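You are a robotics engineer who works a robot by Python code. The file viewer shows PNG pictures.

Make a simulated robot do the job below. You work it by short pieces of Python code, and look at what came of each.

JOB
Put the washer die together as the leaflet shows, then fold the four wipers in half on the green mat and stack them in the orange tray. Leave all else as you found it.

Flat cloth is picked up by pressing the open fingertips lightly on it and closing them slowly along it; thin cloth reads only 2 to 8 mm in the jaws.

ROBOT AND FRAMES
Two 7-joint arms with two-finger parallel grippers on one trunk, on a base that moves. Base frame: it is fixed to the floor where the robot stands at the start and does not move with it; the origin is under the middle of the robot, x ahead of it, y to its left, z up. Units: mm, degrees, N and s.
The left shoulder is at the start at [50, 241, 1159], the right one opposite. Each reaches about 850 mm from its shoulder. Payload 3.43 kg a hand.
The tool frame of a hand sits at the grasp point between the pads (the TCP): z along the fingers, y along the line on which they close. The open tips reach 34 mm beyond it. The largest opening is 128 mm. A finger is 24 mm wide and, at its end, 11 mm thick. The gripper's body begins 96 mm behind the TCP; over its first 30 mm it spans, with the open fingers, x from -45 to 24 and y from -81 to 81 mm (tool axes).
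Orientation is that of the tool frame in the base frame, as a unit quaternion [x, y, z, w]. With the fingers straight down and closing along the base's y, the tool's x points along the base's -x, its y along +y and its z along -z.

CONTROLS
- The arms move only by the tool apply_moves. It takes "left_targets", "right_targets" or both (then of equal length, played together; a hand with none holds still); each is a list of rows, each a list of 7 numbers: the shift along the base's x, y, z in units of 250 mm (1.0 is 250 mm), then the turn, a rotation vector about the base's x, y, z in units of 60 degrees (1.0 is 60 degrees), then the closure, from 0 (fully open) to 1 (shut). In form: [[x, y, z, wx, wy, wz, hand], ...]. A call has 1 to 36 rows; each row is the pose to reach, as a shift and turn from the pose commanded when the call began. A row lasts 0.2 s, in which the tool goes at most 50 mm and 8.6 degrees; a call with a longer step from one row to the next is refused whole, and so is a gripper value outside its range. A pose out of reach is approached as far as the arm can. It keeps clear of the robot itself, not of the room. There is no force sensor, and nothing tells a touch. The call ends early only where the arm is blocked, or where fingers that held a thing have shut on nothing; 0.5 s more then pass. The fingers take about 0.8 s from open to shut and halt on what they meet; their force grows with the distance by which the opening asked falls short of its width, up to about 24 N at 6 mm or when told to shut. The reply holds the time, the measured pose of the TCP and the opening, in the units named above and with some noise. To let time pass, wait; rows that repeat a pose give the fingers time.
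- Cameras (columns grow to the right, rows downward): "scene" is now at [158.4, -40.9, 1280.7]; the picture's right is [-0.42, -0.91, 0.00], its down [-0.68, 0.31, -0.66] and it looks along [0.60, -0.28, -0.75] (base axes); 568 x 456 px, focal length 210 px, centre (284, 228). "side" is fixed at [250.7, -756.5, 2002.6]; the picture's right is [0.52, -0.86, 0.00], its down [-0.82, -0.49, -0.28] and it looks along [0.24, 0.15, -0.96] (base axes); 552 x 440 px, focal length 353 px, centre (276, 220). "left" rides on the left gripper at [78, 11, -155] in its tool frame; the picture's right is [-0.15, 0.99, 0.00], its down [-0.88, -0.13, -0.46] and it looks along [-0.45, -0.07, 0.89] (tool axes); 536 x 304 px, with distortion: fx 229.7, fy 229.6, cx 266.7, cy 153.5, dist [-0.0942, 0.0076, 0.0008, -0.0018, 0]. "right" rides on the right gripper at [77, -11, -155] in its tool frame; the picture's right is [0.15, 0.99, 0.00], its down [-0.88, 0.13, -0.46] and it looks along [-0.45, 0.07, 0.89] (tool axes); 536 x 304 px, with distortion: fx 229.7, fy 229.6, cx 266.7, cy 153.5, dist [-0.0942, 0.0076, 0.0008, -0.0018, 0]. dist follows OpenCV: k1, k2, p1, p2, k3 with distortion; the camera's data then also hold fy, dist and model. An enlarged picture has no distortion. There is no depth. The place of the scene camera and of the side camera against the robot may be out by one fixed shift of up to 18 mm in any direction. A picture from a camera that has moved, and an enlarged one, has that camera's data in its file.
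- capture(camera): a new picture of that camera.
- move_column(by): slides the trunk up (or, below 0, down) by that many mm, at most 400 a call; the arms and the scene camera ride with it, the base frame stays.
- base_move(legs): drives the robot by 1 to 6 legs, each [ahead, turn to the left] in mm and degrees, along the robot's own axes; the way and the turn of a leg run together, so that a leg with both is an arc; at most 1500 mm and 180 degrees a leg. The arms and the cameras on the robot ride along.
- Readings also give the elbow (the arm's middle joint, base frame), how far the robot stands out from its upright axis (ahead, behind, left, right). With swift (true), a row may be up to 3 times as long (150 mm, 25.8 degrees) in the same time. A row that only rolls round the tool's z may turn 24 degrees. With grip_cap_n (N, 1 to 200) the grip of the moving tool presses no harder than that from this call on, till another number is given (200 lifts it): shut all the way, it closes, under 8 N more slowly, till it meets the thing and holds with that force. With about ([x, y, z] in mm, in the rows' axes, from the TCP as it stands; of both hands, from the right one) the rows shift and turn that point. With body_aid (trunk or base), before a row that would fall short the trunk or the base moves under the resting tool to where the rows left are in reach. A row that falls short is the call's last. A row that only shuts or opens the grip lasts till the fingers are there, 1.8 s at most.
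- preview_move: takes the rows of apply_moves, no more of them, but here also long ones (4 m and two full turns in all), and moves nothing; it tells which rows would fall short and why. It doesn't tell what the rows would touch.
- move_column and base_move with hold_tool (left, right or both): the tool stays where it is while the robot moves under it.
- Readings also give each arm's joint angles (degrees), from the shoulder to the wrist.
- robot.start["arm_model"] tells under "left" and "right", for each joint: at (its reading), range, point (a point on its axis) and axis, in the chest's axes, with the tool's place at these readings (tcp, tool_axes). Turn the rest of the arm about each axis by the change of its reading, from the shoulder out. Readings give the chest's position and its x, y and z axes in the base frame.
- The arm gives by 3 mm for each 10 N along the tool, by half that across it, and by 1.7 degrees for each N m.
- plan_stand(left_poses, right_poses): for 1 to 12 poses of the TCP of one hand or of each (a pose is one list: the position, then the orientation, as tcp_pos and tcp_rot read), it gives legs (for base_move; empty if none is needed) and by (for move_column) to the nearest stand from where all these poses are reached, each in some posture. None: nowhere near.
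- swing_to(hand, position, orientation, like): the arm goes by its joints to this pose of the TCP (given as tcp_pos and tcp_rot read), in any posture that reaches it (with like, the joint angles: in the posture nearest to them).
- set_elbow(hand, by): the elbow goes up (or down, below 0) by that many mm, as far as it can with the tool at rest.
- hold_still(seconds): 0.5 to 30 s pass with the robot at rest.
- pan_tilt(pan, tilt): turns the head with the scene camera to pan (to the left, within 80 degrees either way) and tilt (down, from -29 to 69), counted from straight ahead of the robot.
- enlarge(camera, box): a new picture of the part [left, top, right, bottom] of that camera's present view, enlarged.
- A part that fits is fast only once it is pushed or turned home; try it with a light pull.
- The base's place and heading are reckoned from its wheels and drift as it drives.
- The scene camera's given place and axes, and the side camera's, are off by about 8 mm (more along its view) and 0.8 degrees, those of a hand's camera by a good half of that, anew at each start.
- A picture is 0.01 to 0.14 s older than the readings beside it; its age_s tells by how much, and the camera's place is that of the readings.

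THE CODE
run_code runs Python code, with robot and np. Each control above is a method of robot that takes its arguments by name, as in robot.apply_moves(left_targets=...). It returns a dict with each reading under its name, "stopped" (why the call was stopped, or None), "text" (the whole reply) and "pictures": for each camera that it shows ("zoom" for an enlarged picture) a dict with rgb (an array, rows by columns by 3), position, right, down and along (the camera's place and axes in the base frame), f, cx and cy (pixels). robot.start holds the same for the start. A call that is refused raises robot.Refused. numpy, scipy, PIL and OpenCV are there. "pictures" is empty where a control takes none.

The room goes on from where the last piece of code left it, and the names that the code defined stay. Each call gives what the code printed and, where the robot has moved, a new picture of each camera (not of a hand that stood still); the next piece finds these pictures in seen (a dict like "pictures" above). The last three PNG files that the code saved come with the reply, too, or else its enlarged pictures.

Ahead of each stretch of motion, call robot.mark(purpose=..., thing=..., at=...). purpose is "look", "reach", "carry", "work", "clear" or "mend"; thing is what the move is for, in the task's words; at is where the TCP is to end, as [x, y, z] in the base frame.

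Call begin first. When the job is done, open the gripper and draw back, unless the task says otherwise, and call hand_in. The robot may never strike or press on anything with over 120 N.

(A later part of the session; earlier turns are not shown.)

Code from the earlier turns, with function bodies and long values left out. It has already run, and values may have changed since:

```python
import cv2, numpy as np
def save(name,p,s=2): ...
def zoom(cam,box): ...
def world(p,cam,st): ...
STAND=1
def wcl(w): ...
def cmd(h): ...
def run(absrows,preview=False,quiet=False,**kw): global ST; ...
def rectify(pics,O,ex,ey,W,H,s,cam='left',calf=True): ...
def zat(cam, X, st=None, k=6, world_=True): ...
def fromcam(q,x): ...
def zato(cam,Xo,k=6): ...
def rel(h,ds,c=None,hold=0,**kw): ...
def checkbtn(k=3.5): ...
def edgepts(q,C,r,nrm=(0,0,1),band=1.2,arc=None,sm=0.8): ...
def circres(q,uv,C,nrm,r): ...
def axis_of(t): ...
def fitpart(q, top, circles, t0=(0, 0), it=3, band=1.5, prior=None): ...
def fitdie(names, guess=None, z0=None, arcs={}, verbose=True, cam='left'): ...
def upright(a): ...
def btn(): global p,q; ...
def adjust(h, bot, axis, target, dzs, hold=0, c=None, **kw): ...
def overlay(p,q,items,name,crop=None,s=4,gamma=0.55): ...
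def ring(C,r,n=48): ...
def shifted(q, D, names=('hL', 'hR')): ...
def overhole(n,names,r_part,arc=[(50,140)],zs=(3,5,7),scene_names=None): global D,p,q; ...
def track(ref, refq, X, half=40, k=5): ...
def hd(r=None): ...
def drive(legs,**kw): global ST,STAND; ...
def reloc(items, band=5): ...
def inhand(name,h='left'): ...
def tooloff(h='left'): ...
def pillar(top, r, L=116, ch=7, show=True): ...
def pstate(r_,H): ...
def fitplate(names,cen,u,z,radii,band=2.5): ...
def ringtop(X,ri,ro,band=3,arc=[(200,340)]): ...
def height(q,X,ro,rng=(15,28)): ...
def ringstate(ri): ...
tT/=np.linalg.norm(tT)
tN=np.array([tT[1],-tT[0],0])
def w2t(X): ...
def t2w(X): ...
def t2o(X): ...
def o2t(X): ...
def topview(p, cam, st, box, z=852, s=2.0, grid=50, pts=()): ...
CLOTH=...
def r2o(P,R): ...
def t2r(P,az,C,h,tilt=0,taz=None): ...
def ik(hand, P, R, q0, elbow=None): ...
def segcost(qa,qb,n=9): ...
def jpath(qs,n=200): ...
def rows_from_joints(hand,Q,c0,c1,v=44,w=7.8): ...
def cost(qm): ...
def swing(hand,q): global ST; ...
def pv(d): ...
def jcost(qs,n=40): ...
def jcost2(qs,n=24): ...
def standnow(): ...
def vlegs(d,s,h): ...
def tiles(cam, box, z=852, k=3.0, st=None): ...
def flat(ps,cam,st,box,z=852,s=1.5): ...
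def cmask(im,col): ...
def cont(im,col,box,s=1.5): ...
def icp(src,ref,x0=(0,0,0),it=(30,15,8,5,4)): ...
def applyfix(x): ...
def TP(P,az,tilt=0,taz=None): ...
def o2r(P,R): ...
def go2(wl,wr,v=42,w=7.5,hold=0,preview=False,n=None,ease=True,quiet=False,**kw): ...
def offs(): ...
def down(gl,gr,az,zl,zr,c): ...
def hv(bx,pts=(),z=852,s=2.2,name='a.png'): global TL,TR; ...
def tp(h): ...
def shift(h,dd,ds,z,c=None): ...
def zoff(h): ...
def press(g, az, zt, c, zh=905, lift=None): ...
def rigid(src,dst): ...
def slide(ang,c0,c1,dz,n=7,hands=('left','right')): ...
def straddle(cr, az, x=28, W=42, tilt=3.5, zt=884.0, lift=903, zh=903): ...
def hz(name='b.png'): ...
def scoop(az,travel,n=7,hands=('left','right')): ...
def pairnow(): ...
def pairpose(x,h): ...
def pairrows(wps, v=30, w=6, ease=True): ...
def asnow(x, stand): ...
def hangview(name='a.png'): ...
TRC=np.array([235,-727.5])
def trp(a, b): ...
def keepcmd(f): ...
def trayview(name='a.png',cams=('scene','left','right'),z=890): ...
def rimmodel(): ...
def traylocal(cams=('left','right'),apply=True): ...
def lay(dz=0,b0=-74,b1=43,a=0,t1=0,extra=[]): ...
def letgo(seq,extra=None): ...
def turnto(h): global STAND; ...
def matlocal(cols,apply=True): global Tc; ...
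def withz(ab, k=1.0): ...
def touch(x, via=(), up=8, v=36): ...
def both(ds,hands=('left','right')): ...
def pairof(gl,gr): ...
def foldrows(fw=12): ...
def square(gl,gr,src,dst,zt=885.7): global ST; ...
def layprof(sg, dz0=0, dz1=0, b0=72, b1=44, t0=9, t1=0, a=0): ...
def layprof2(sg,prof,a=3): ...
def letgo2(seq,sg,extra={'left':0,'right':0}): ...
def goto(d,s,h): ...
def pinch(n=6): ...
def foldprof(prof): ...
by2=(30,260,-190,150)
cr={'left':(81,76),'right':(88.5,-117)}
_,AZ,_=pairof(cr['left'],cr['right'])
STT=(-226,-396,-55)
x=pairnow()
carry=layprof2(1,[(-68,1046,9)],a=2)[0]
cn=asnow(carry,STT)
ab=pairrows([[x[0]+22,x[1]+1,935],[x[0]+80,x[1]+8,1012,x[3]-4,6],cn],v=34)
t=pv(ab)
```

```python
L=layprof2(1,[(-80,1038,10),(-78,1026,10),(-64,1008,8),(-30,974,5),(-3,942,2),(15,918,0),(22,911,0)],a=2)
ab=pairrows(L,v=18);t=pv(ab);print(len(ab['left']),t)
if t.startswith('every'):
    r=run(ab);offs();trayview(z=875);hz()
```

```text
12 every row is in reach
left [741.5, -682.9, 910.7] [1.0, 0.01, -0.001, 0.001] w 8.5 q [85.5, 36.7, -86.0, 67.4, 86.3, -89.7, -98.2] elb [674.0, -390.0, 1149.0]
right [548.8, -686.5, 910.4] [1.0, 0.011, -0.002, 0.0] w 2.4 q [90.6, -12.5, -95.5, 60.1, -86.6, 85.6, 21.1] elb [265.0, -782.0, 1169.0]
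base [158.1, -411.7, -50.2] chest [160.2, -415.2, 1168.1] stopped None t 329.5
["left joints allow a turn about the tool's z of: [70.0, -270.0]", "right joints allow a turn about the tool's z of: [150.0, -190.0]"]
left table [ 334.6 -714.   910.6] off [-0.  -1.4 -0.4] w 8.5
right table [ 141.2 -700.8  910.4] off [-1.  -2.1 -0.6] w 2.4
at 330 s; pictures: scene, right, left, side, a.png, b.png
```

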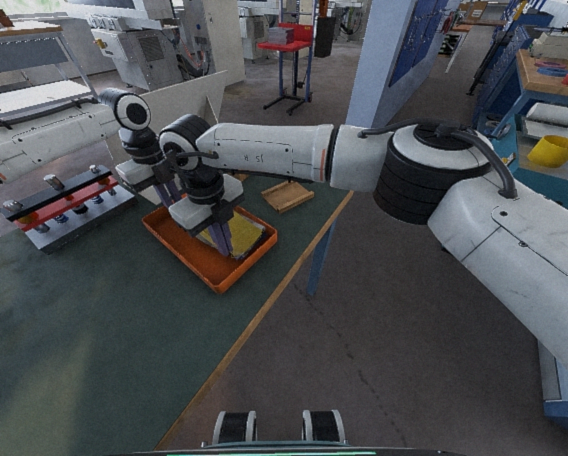

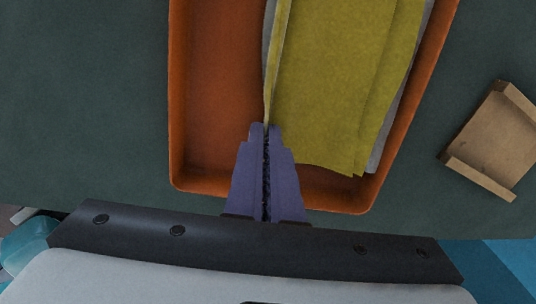

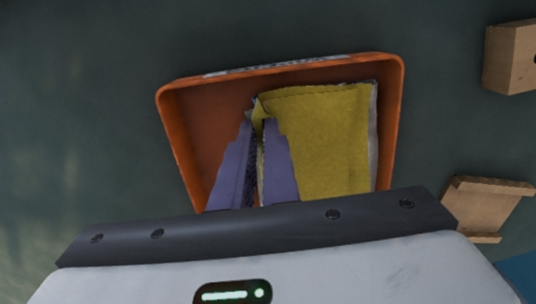

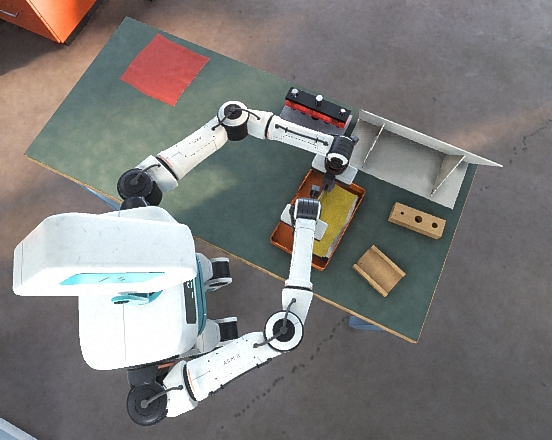

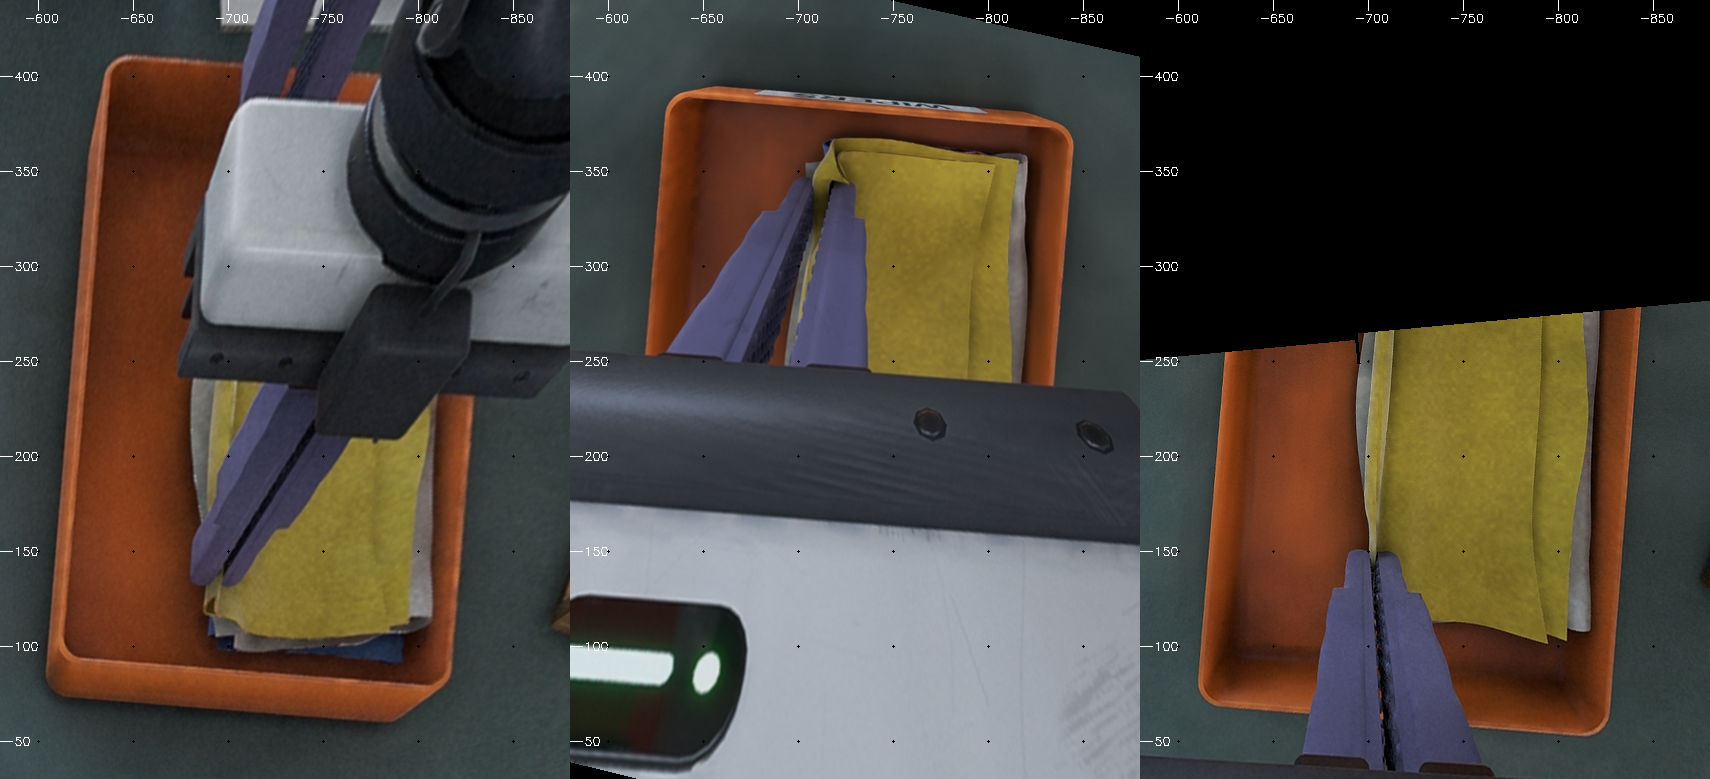

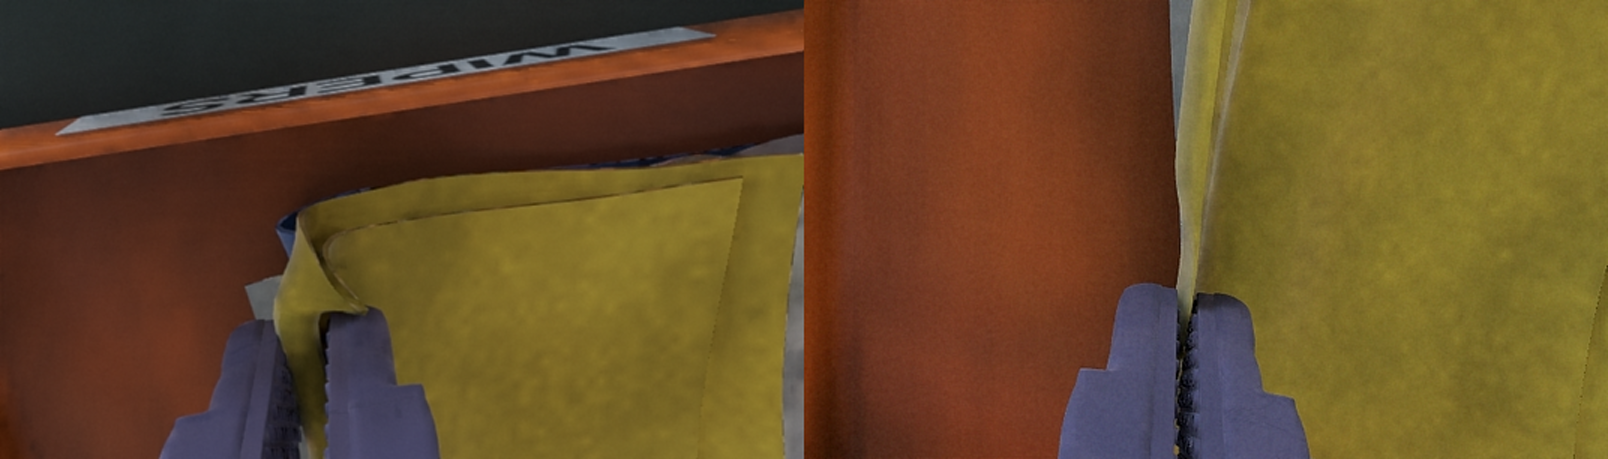

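```python
ab=letgo2([(1,0,14),(5,0,30),(11,0,36),(17,1,36),(20,6,36),(19,18,36),(15,36,36),(10,50,36),(8,55,36)],1);t=pv(ab);print(t)
if t.startswith('every'):
    robot.mark(purpose='clear',thing='folded yellow wiper',at=[float(v) for v in ab['left'][-1][0]])
    r=run(ab);trayview(z=880);hz();save('c.png',zat('scene',t2w([*TRC,870]),k=3.6),1.6)
```

```text
every row is in reach
left [740.9, -674.7, 966.1] [1.0, 0.01, -0.001, 0.001] w 35.5 q [89.9, 38.2, -83.3, 69.5, 87.7, -96.2, -97.6] elb [677.0, -382.0, 1170.0]
right [548.6, -678.6, 965.8] [1.0, 0.01, -0.001, 0.0] w 36.4 q [95.9, -13.0, -91.6, 60.4, -83.5, 90.4, 22.1] elb [266.0, -778.0, 1198.0]
base [158.1, -411.7, -50.2] chest [160.2, -415.2, 1168.1] stopped None t 331.9
["left joints allow a turn about the tool's z of: [70.0, -270.0]", "right joints allow a turn about the tool's z of: [150.0, -190.0]"]
at 332 s; pictures: scene, right, left, side, a.png, b.png, c.png
```

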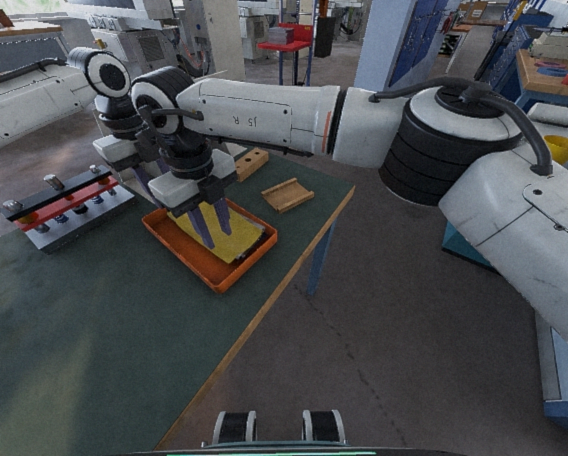

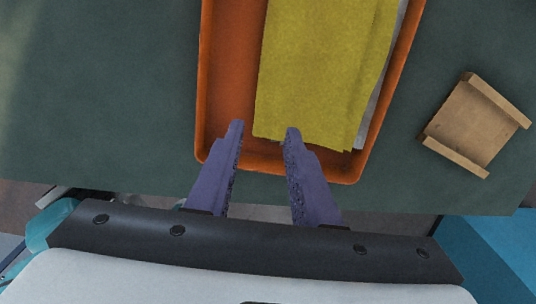

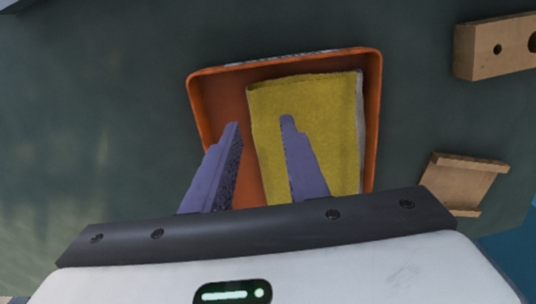

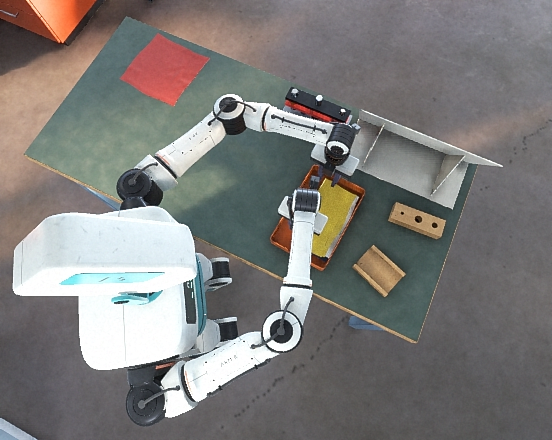

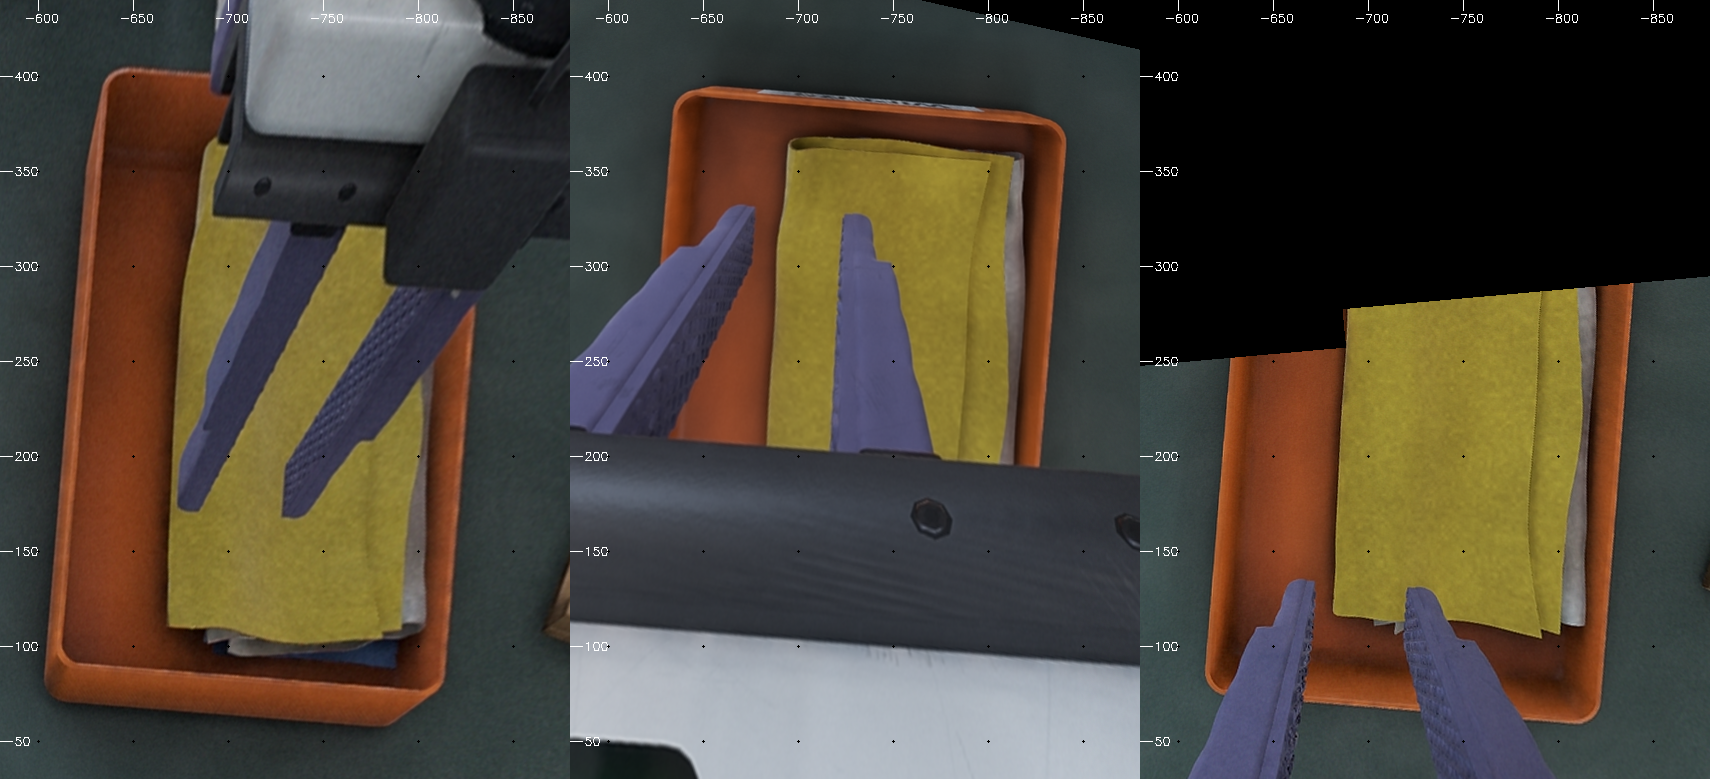

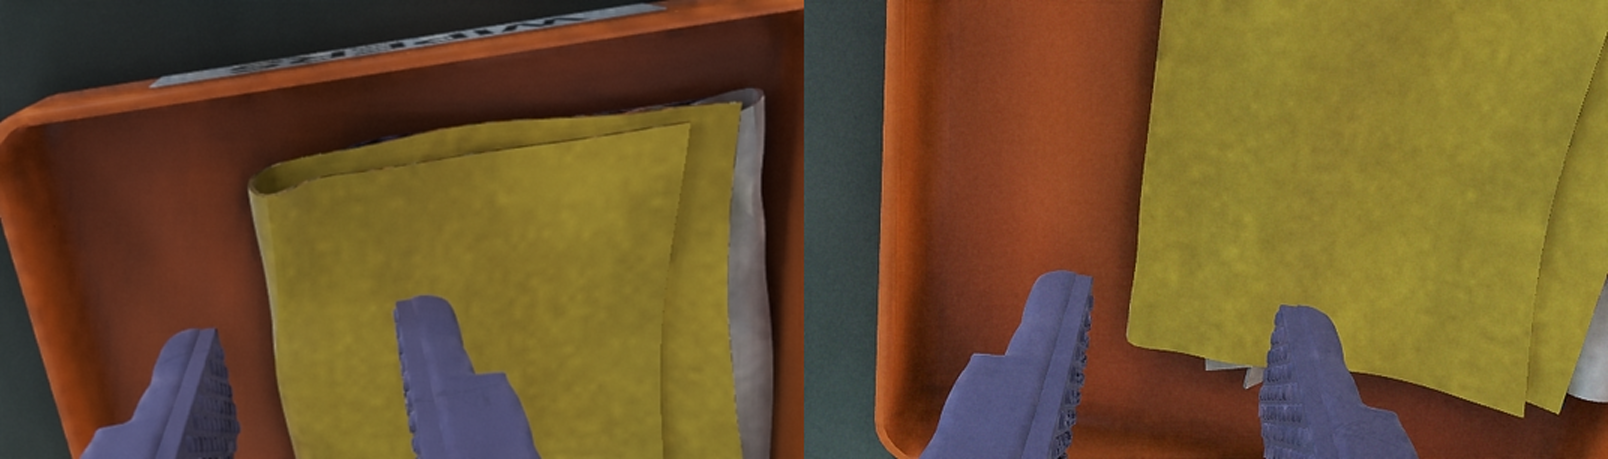

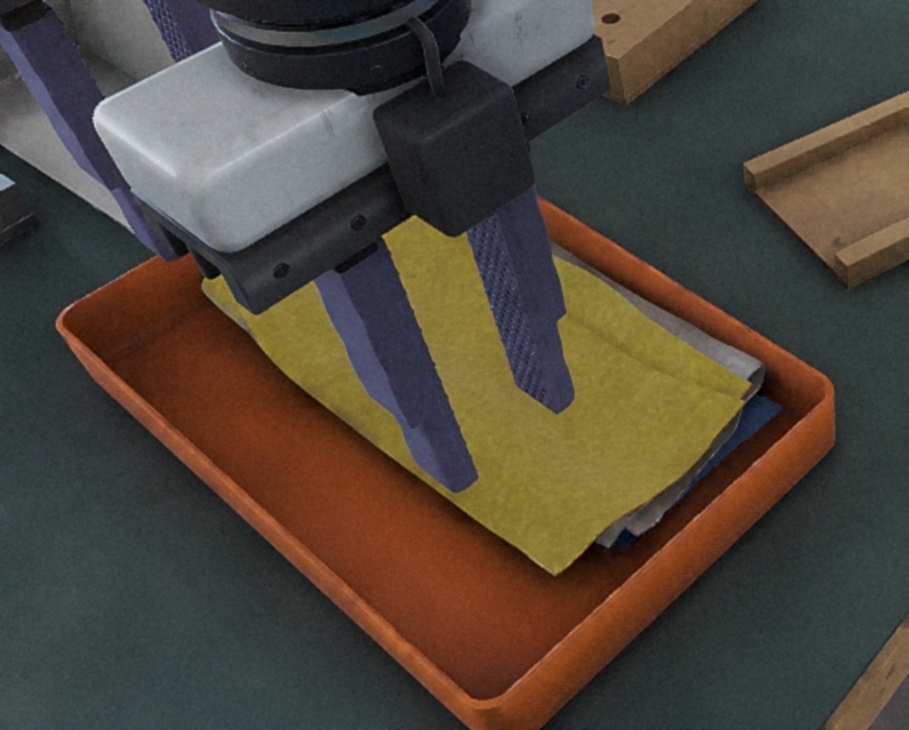

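```python
robot.mark(purpose='reach',thing='red wiper',at=[float(v) for v in t2o([436,152,888])])
goto(-224,-125,9)
br=(300,700,-130,260)
pts=list(CLOTH['red'])
ims=[topview(tiles(c,br,k=3 if c=='scene' else 2),c,STAND,br,s=1.5,pts=pts) for c in('scene','left','right')];save('a.png',np.hstack(ims),1)
```

```text
[[-290.60486059667215, 0.0], [0.0, 63.65299412910615], [164.33722591669297, 0.0]]
left [629.6, 245.4, 964.3] [0.849, 0.529, -0.003, 0.001] w 35.5 q [89.9, 38.0, -83.2, 69.1, 87.7, -96.2, -97.8] elb [339.0, 320.0, 1170.0]
base [131.4, -153.1, 13.0] chest [133.5, -153.1, 1168.1] stopped None t 337.6
(np.float64(-224.44225021404912), np.float64(-130.0073875717498), np.float64(9.615969941344595))
at 338 s; pictures: scene, right, left, side, a.png
```

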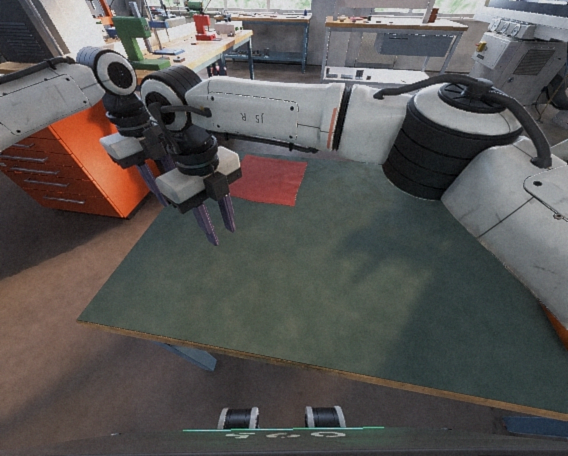

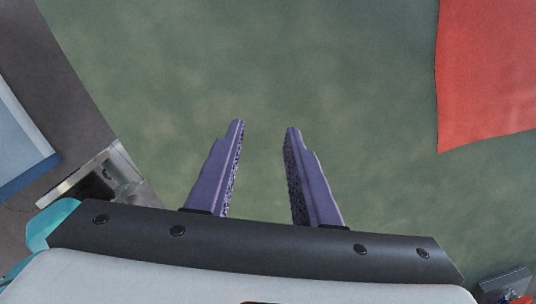

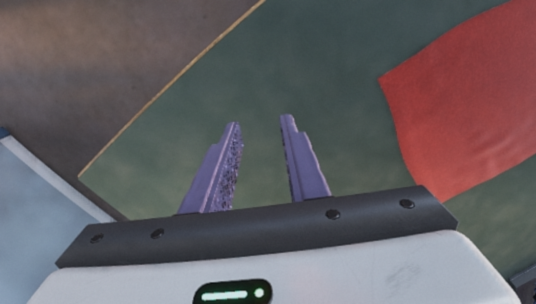

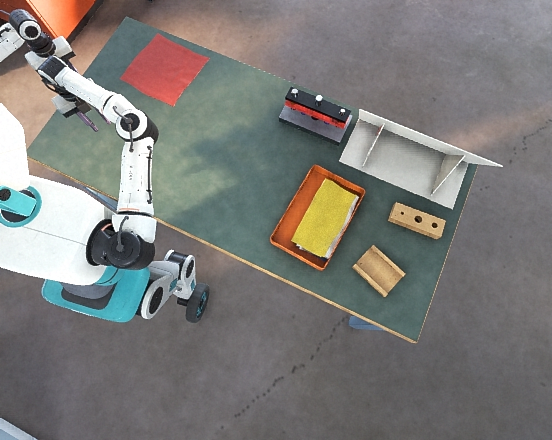

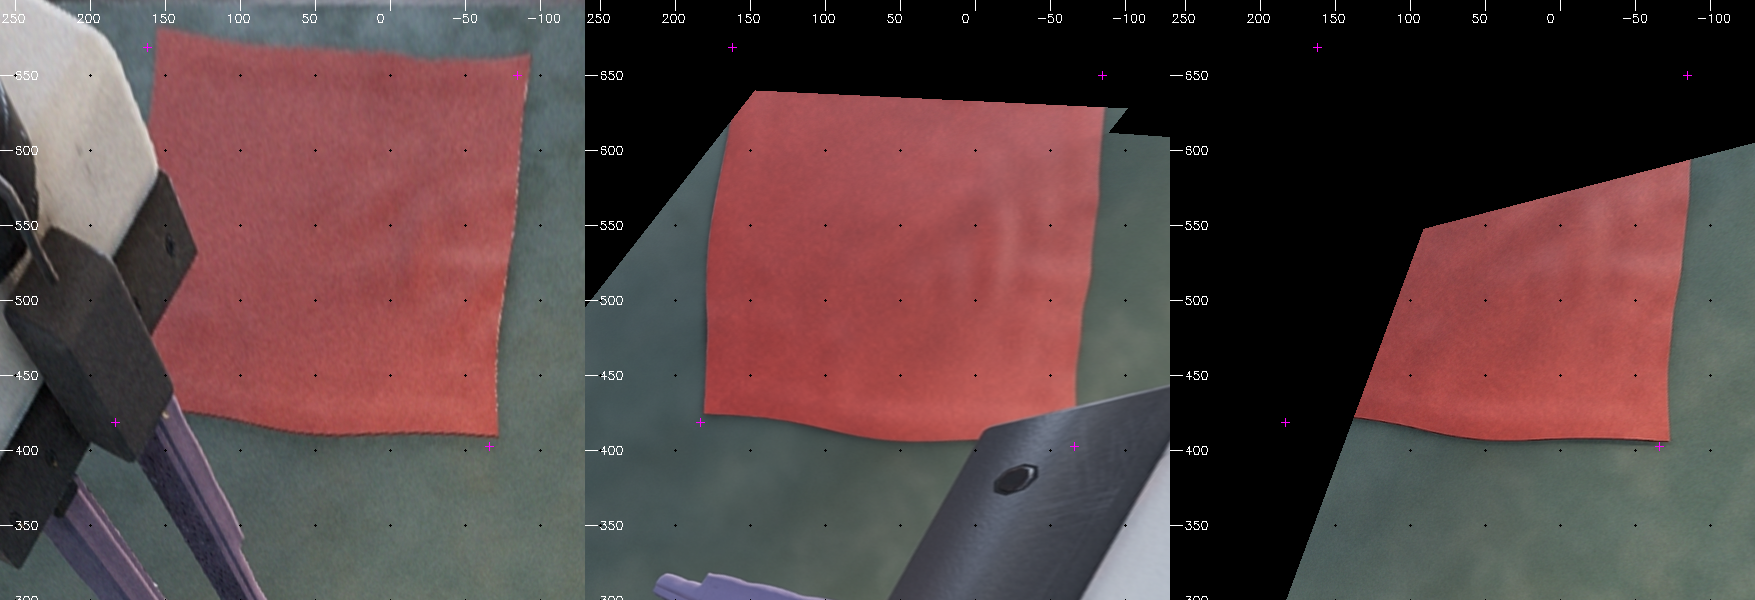

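```python
applyfix([-5,4,0.2]);print(standnow());Z0={'left':-0.9,'right':0.4}
m,AZ,SP=pairof((437.5,152),(423,-36))
x=[*m,887.0,AZ,17,SP,wcl(12)]
ab=touch(x,via=[[m[0]-8,m[1]+6,918,AZ-1,16,SP,wcl(12)]]);t=pv(ab);print(len(ab['left']),t)
robot.mark(purpose='reach',thing='red wiper',at=[float(v) for v in ab['left'][-1][0]])
if t.startswith('every'): r=run(ab);offs();hz()
```

```text
(np.float64(-229.44225021404912), np.float64(-126.0073875717498), np.float64(9.815969941344594))
11 every row is in reach
left [780.3, 161.1, 889.7] [0.707, 0.691, 0.107, 0.103] w 13.4 q [82.0, 12.2, -81.1, 37.7, 75.7, -71.5, -78.4] elb [414.0, 205.0, 1128.0]
right [776.8, -27.5, 889.1] [0.705, 0.693, 0.106, 0.107] w 11.3 q [88.0, -6.1, -101.1, 36.5, -97.3, 72.6, -30.6] elb [520.0, -259.0, 1154.0]
base [131.5, -153.1, 13.0] chest [131.2, -153.6, 1168.2] stopped None t 340.1
["left joints allow a turn about the tool's z of: [90.0, -250.0]", "right joints allow a turn about the tool's z of: [200.0, -140.0]"]
left table [436.3 151.  889.9] off [-1.1 -1.   2. ] w 13.4
right table [422.2 -37.9 889.7] off [-0.7 -1.9  3.1] w 11.3
at 340 s; pictures: scene, right, left, side, b.png
```

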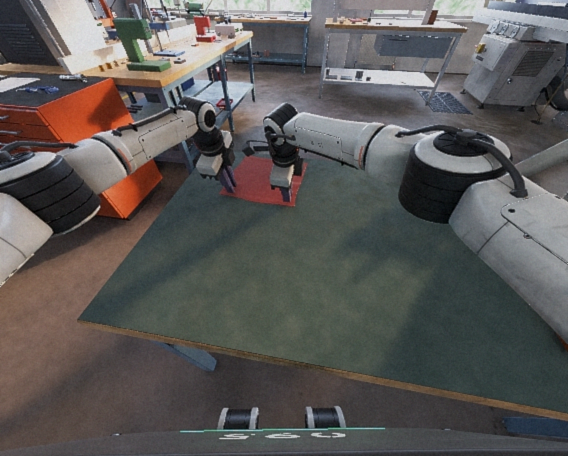

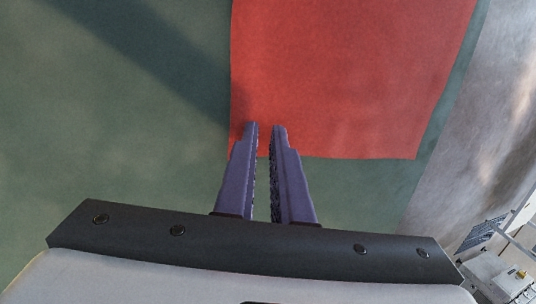

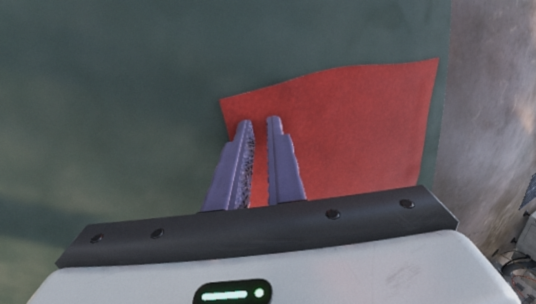

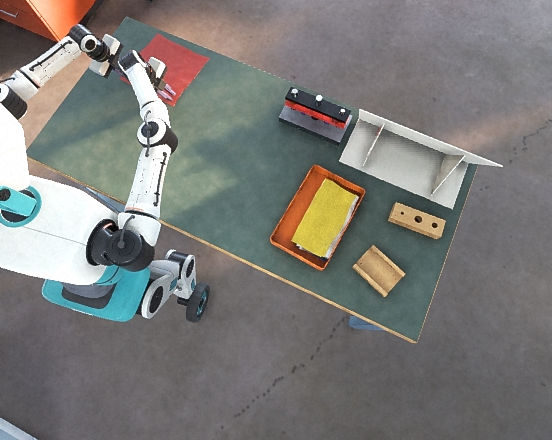

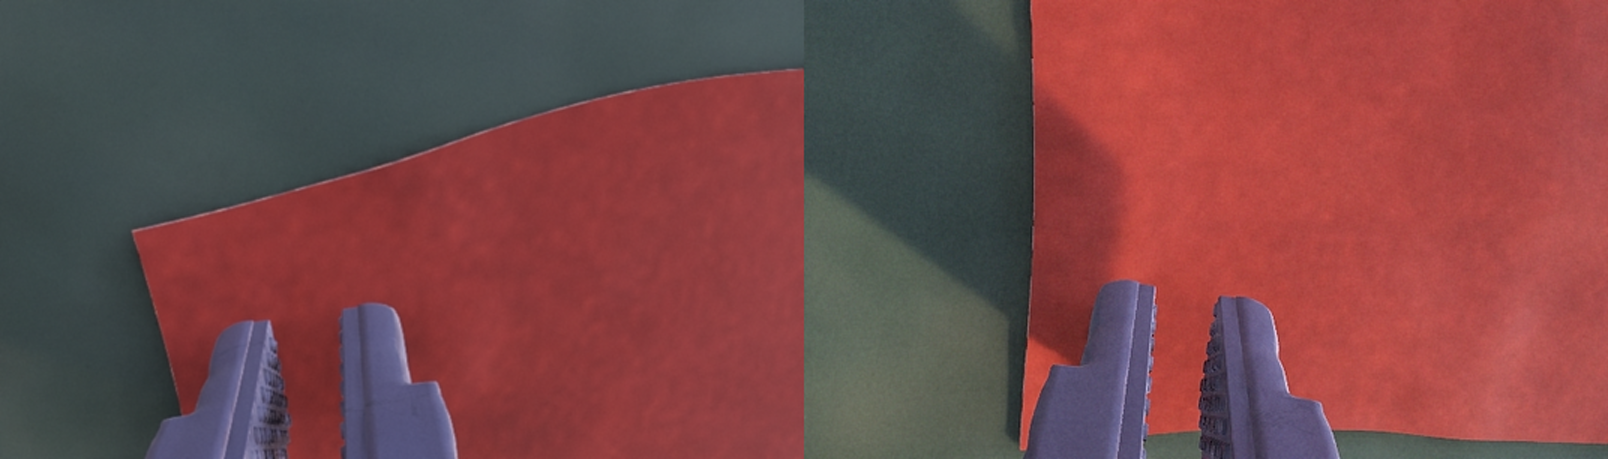

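```python
robot.mark(purpose='carry',thing='red wiper',at=[float(v) for v in t2o([192,152,888])])
n=13;k=np.arange(n)+0.5;wt=np.minimum(1,np.minimum((k+0.1)/2.6,(n-k+0.1)/2.2));f=np.cumsum(wt)/wt.sum()
ab=both([(-245*a,0,0.4) for a in f]);t=pv(ab);print(t)
if t.startswith('every'):
    r=run(ab);offs();br=(130,450,-120,220);hv(br,s=2.4)
```

```text
every row is in reach
left [535.9, 147.3, 889.7] [0.707, 0.692, 0.104, 0.106] w 13.4 q [79.0, 54.3, -87.2, 118.2, 68.0, -76.8, -38.1] elb [263.0, 370.0, 1131.0]
right [532.1, -41.8, 889.1] [0.706, 0.692, 0.109, 0.109] w 10.8 q [94.4, 6.0, -103.9, 103.4, -105.5, 82.5, 23.8] elb [539.0, -322.0, 1186.0]
base [131.5, -153.1, 13.0] chest [131.8, -153.5, 1167.3] stopped None t 343.1
["left joints allow a turn about the tool's z of: [140.0, -240.0]", "right joints allow a turn about the tool's z of: [170.0, -190.0]"]
left table [191.3 150.9 889.9] off [-1.2 -1.2  1.6] w 13.4
right table [177.  -38.6 889.5] off [-0.9 -2.6  2.5] w 10.8
at 343 s; pictures: scene, right, left, side, a.png
```

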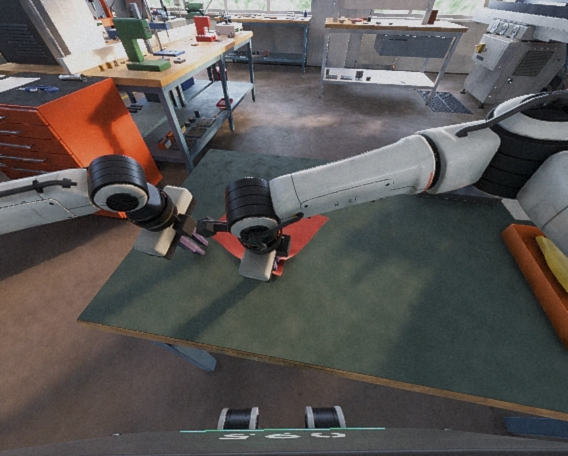

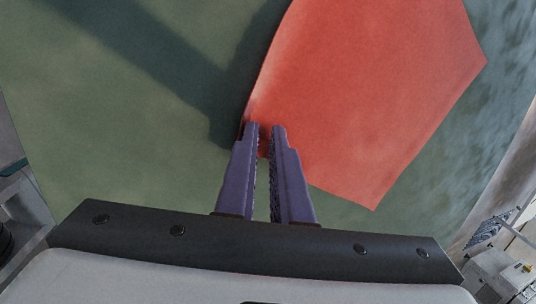

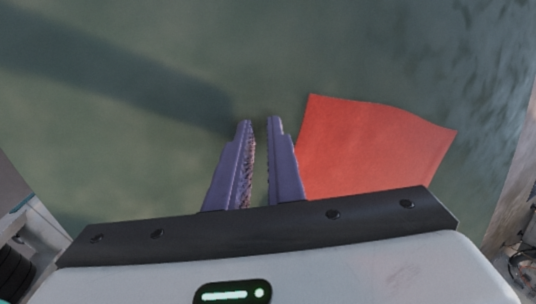

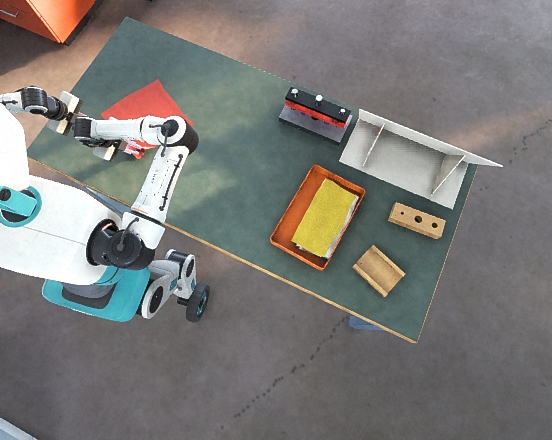

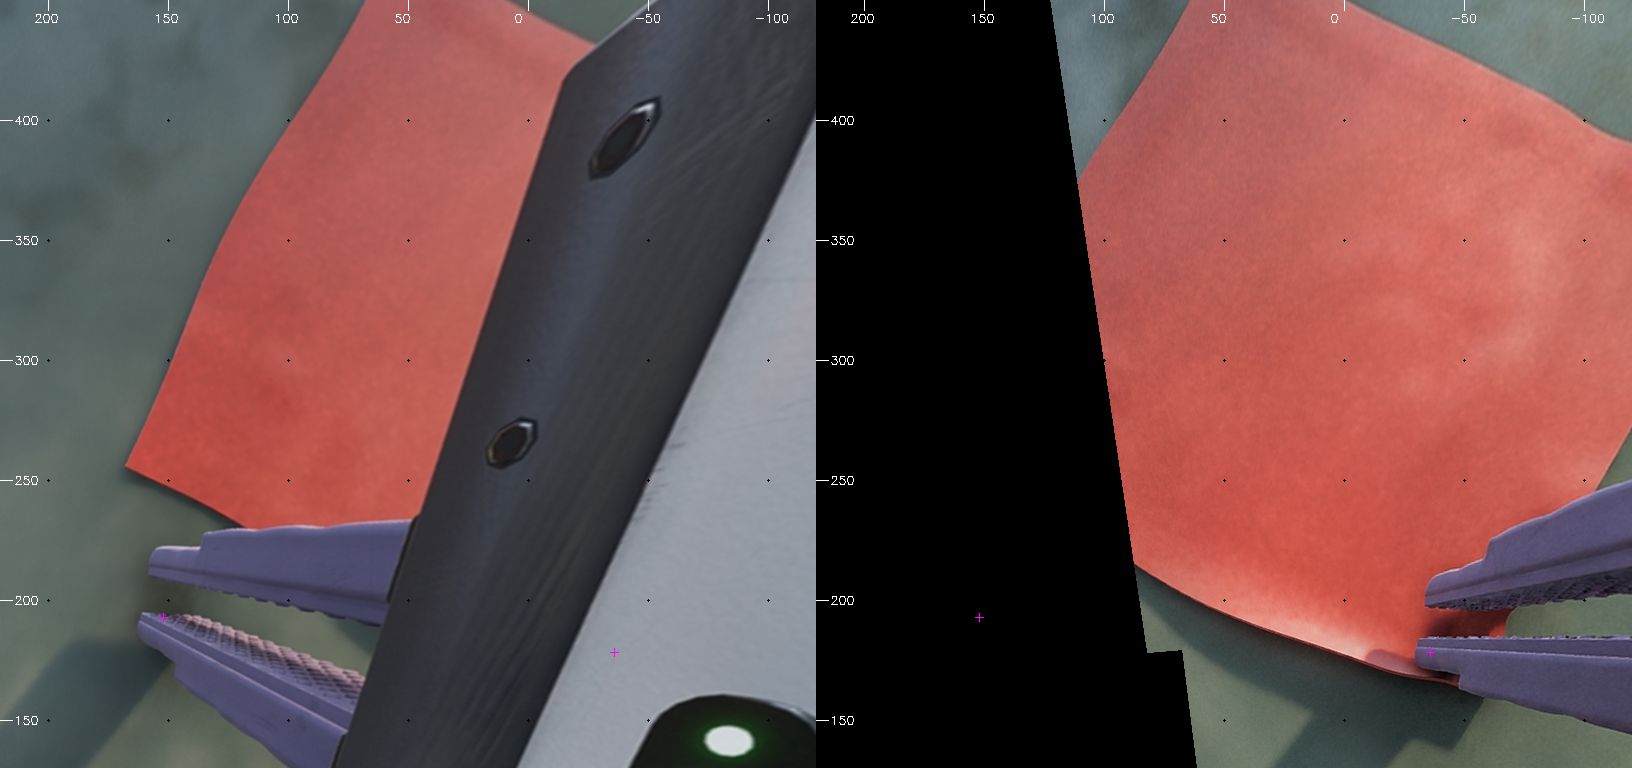

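```python
br=(120,520,-200,200)
ims=[topview(tiles(c,br,k=3 if c in('scene','side') else 2),c,0 if c=='side' else STAND,br,s=2.0) for c in('side','scene')];save('a.png',np.hstack(ims),1)
hv(br,s=2.0,name='b.png');save('c.png',np.hstack([zat('side',t2w([170,-45,860]),st=0,k=7)['rgb'],zat('scene',t2w([170,-45,860]),k=6)['rgb'][:440]]),1.5)
```

```text
at 343 s; pictures: a.png, b.png, c.png
```

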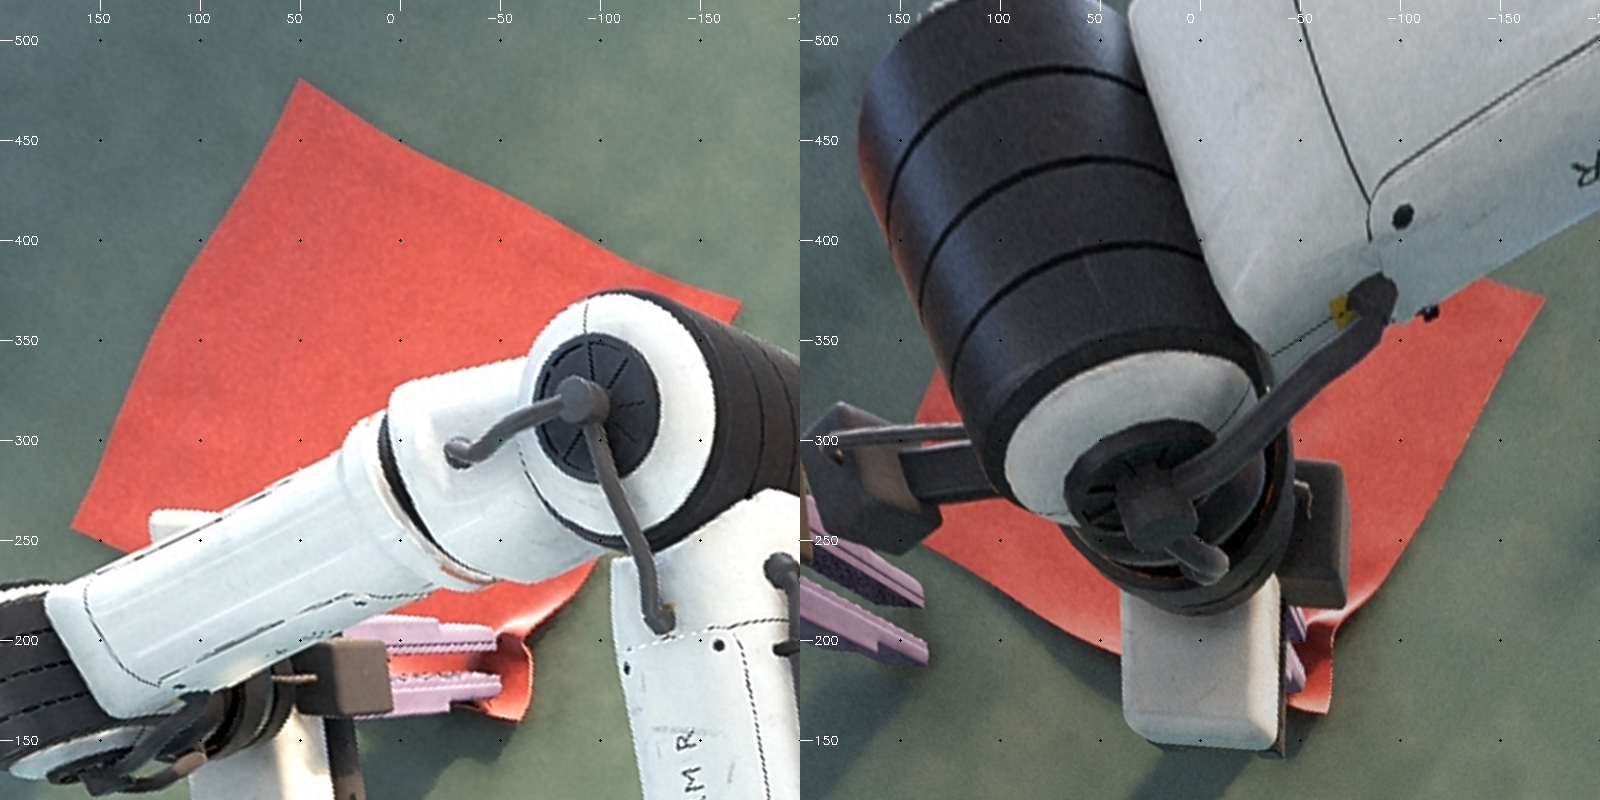

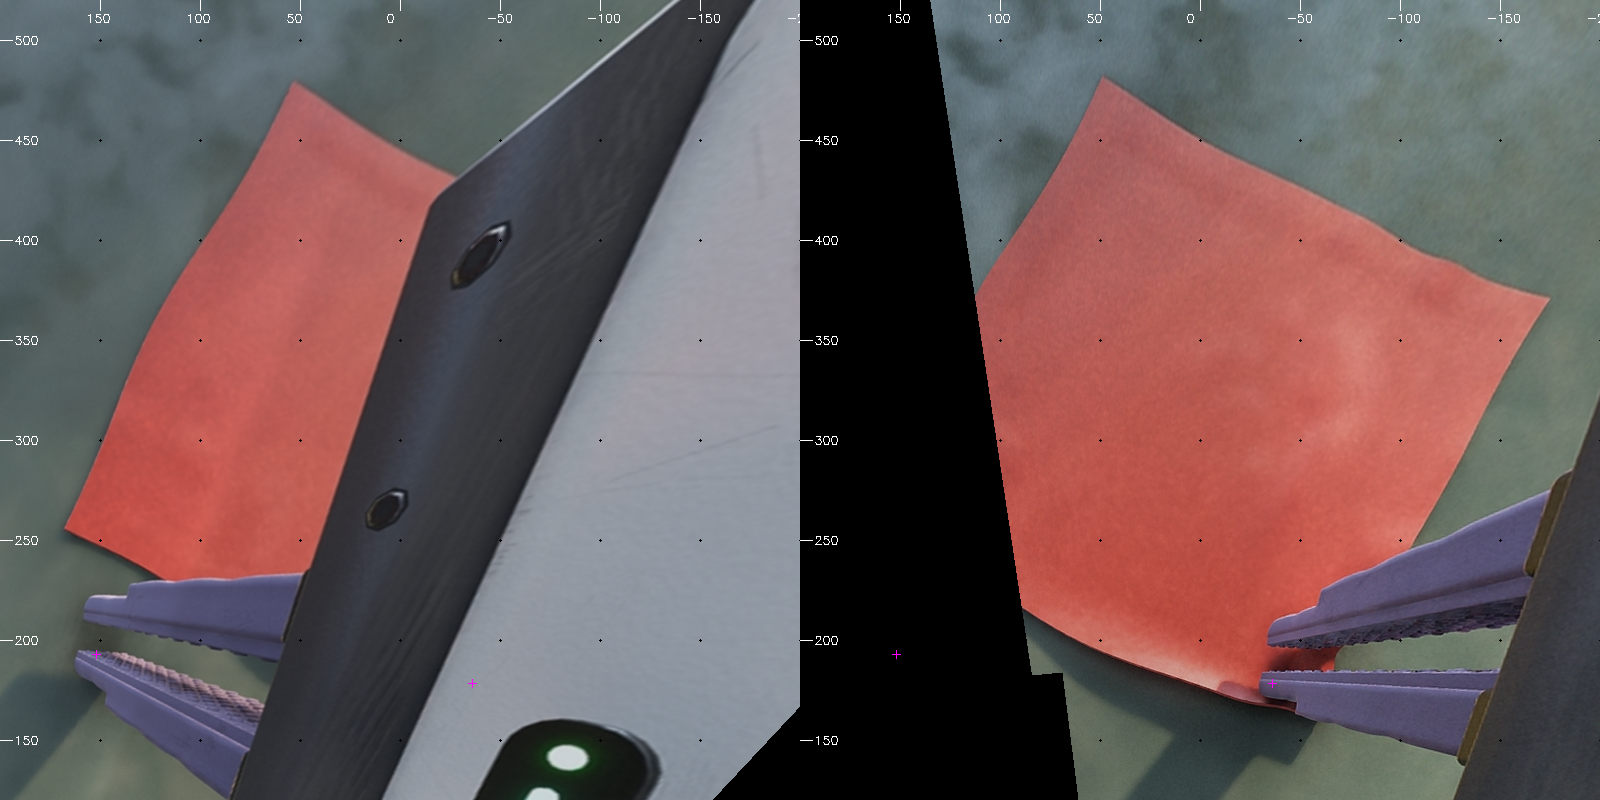

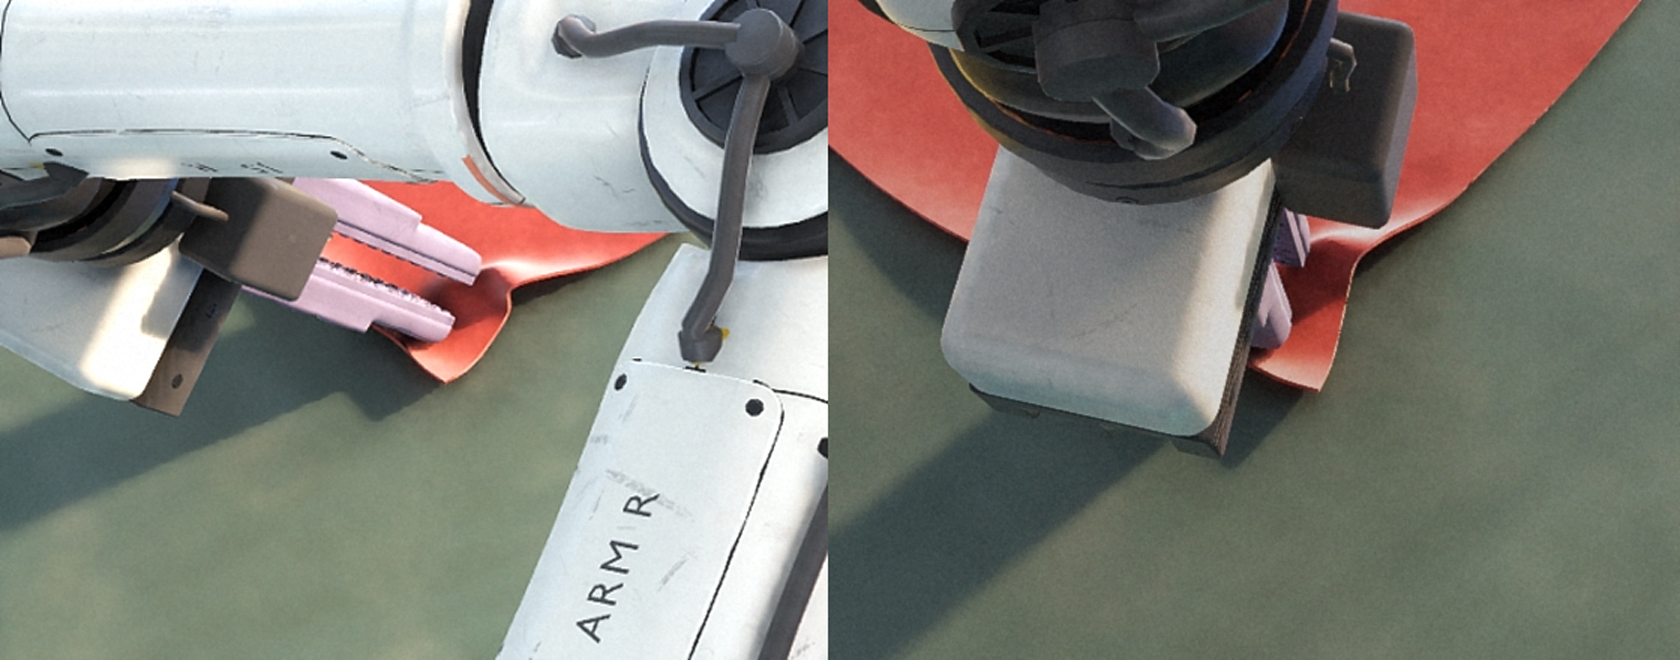

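```python
m,AZ,SP=pairof((355.5,89),(270,-83));W0=39;x0=pairnow();print(AZ,SP)
ab=pairrows([[x0[0]+1,x0[1],903],[x0[0]+65,(x0[1]+m[1])/2,922,(x0[3]+AZ)/2,8,SP,wcl(W0)],[*m,912,AZ,0]],v=28);t=pv(ab);print(len(ab['left']),t)
robot.mark(purpose='reach',thing='red wiper',at=[float(v) for v in t2o([355.5,89,885])])
def hvr(az,c,hw=170,hd=165,z=852,s=2.4,name='a.png'):
    # hand-camera top views turned to the pair: the closing axis points up; ticks every 10 mm from the pair's middle
    u=np.array([np.cos(np.radians(az+90)),np.sin(np.radians(az+90))]);v=np.array([-u[1],u[0]]);ims=[]
    O=t2w([*(c+u*hd+v*hw),z]);ex=-(v[0]*tN+v[1]*tT);ey=-(u[0]*tN+u[1]*tT);bb=(c[0]-220,c[0]+220,c[1]-220,c[1]+220)
    for h in('left','right'):
        im=rectify([world(p,h,STAND) for p in [zoom(h,[x_,y_,x_+276,y_+156]) for x_ in(0,260) for y_ in(0,100)]],O,ex,ey,2*hw,2*hd,s,calf=False).copy()
        for a in range(-150,151,25):
            y=int((hd-a)*s);cv2.line(im,(0,y),(12,y),(255,255,255),1);cv2.putText(im,str(a),(14,y+4),0,0.4,(255,255,255),1)
            for b in range(-150,151,25): cv2.circle(im,(int((hw-b)*s),y),1,(0,0,0),-1)
        for b in range(-150,151,50): cv2.putText(im,str(b),(int((hw-b)*s)-12,14),0,0.4,(255,255,255),1)
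        for k in('left','right'):
            p=tp(k)[:2]-c;cv2.drawMarker(im,(int((hw-p@v)*s),int((hd-p@u)*s)),(0,255,255),0,10,1)
        ims.append(im)
    save(name,np.hstack(ims),1);return u,v
if t.startswith('every'): r=run(ab);offs();U,V=hvr(AZ,m)
```

```text
-116.43165030168494 192.07875988770857
9 every row is in reach
left [701.7, 93.4, 913.6] [0.835, 0.55, 0.002, -0.001] w 39.5 q [86.6, 10.6, -86.4, 47.6, 85.3, -89.9, -89.0] elb [419.0, 197.0, 1151.0]
right [626.2, -82.7, 912.7] [0.835, 0.55, 0.003, 0.001] w 39.4 q [91.7, 15.3, -96.0, 80.9, -87.9, 84.6, 11.6] elb [544.0, -371.0, 1175.0]
base [131.5, -153.1, 13.0] chest [131.7, -153.5, 1168.4] stopped None t 345.4
["left joints allow a turn about the tool's z of: [80.0, -260.0]", "right joints allow a turn about the tool's z of: [160.0, -180.0]"]
left table [354.   87.6 913.7] off [-1.5 -1.5  1.7] w 39.5
right table [268.3 -85.  913. ] off [-1.6 -2.1  1. ] w 39.4
at 345 s; pictures: scene, right, left, side, a.png
```

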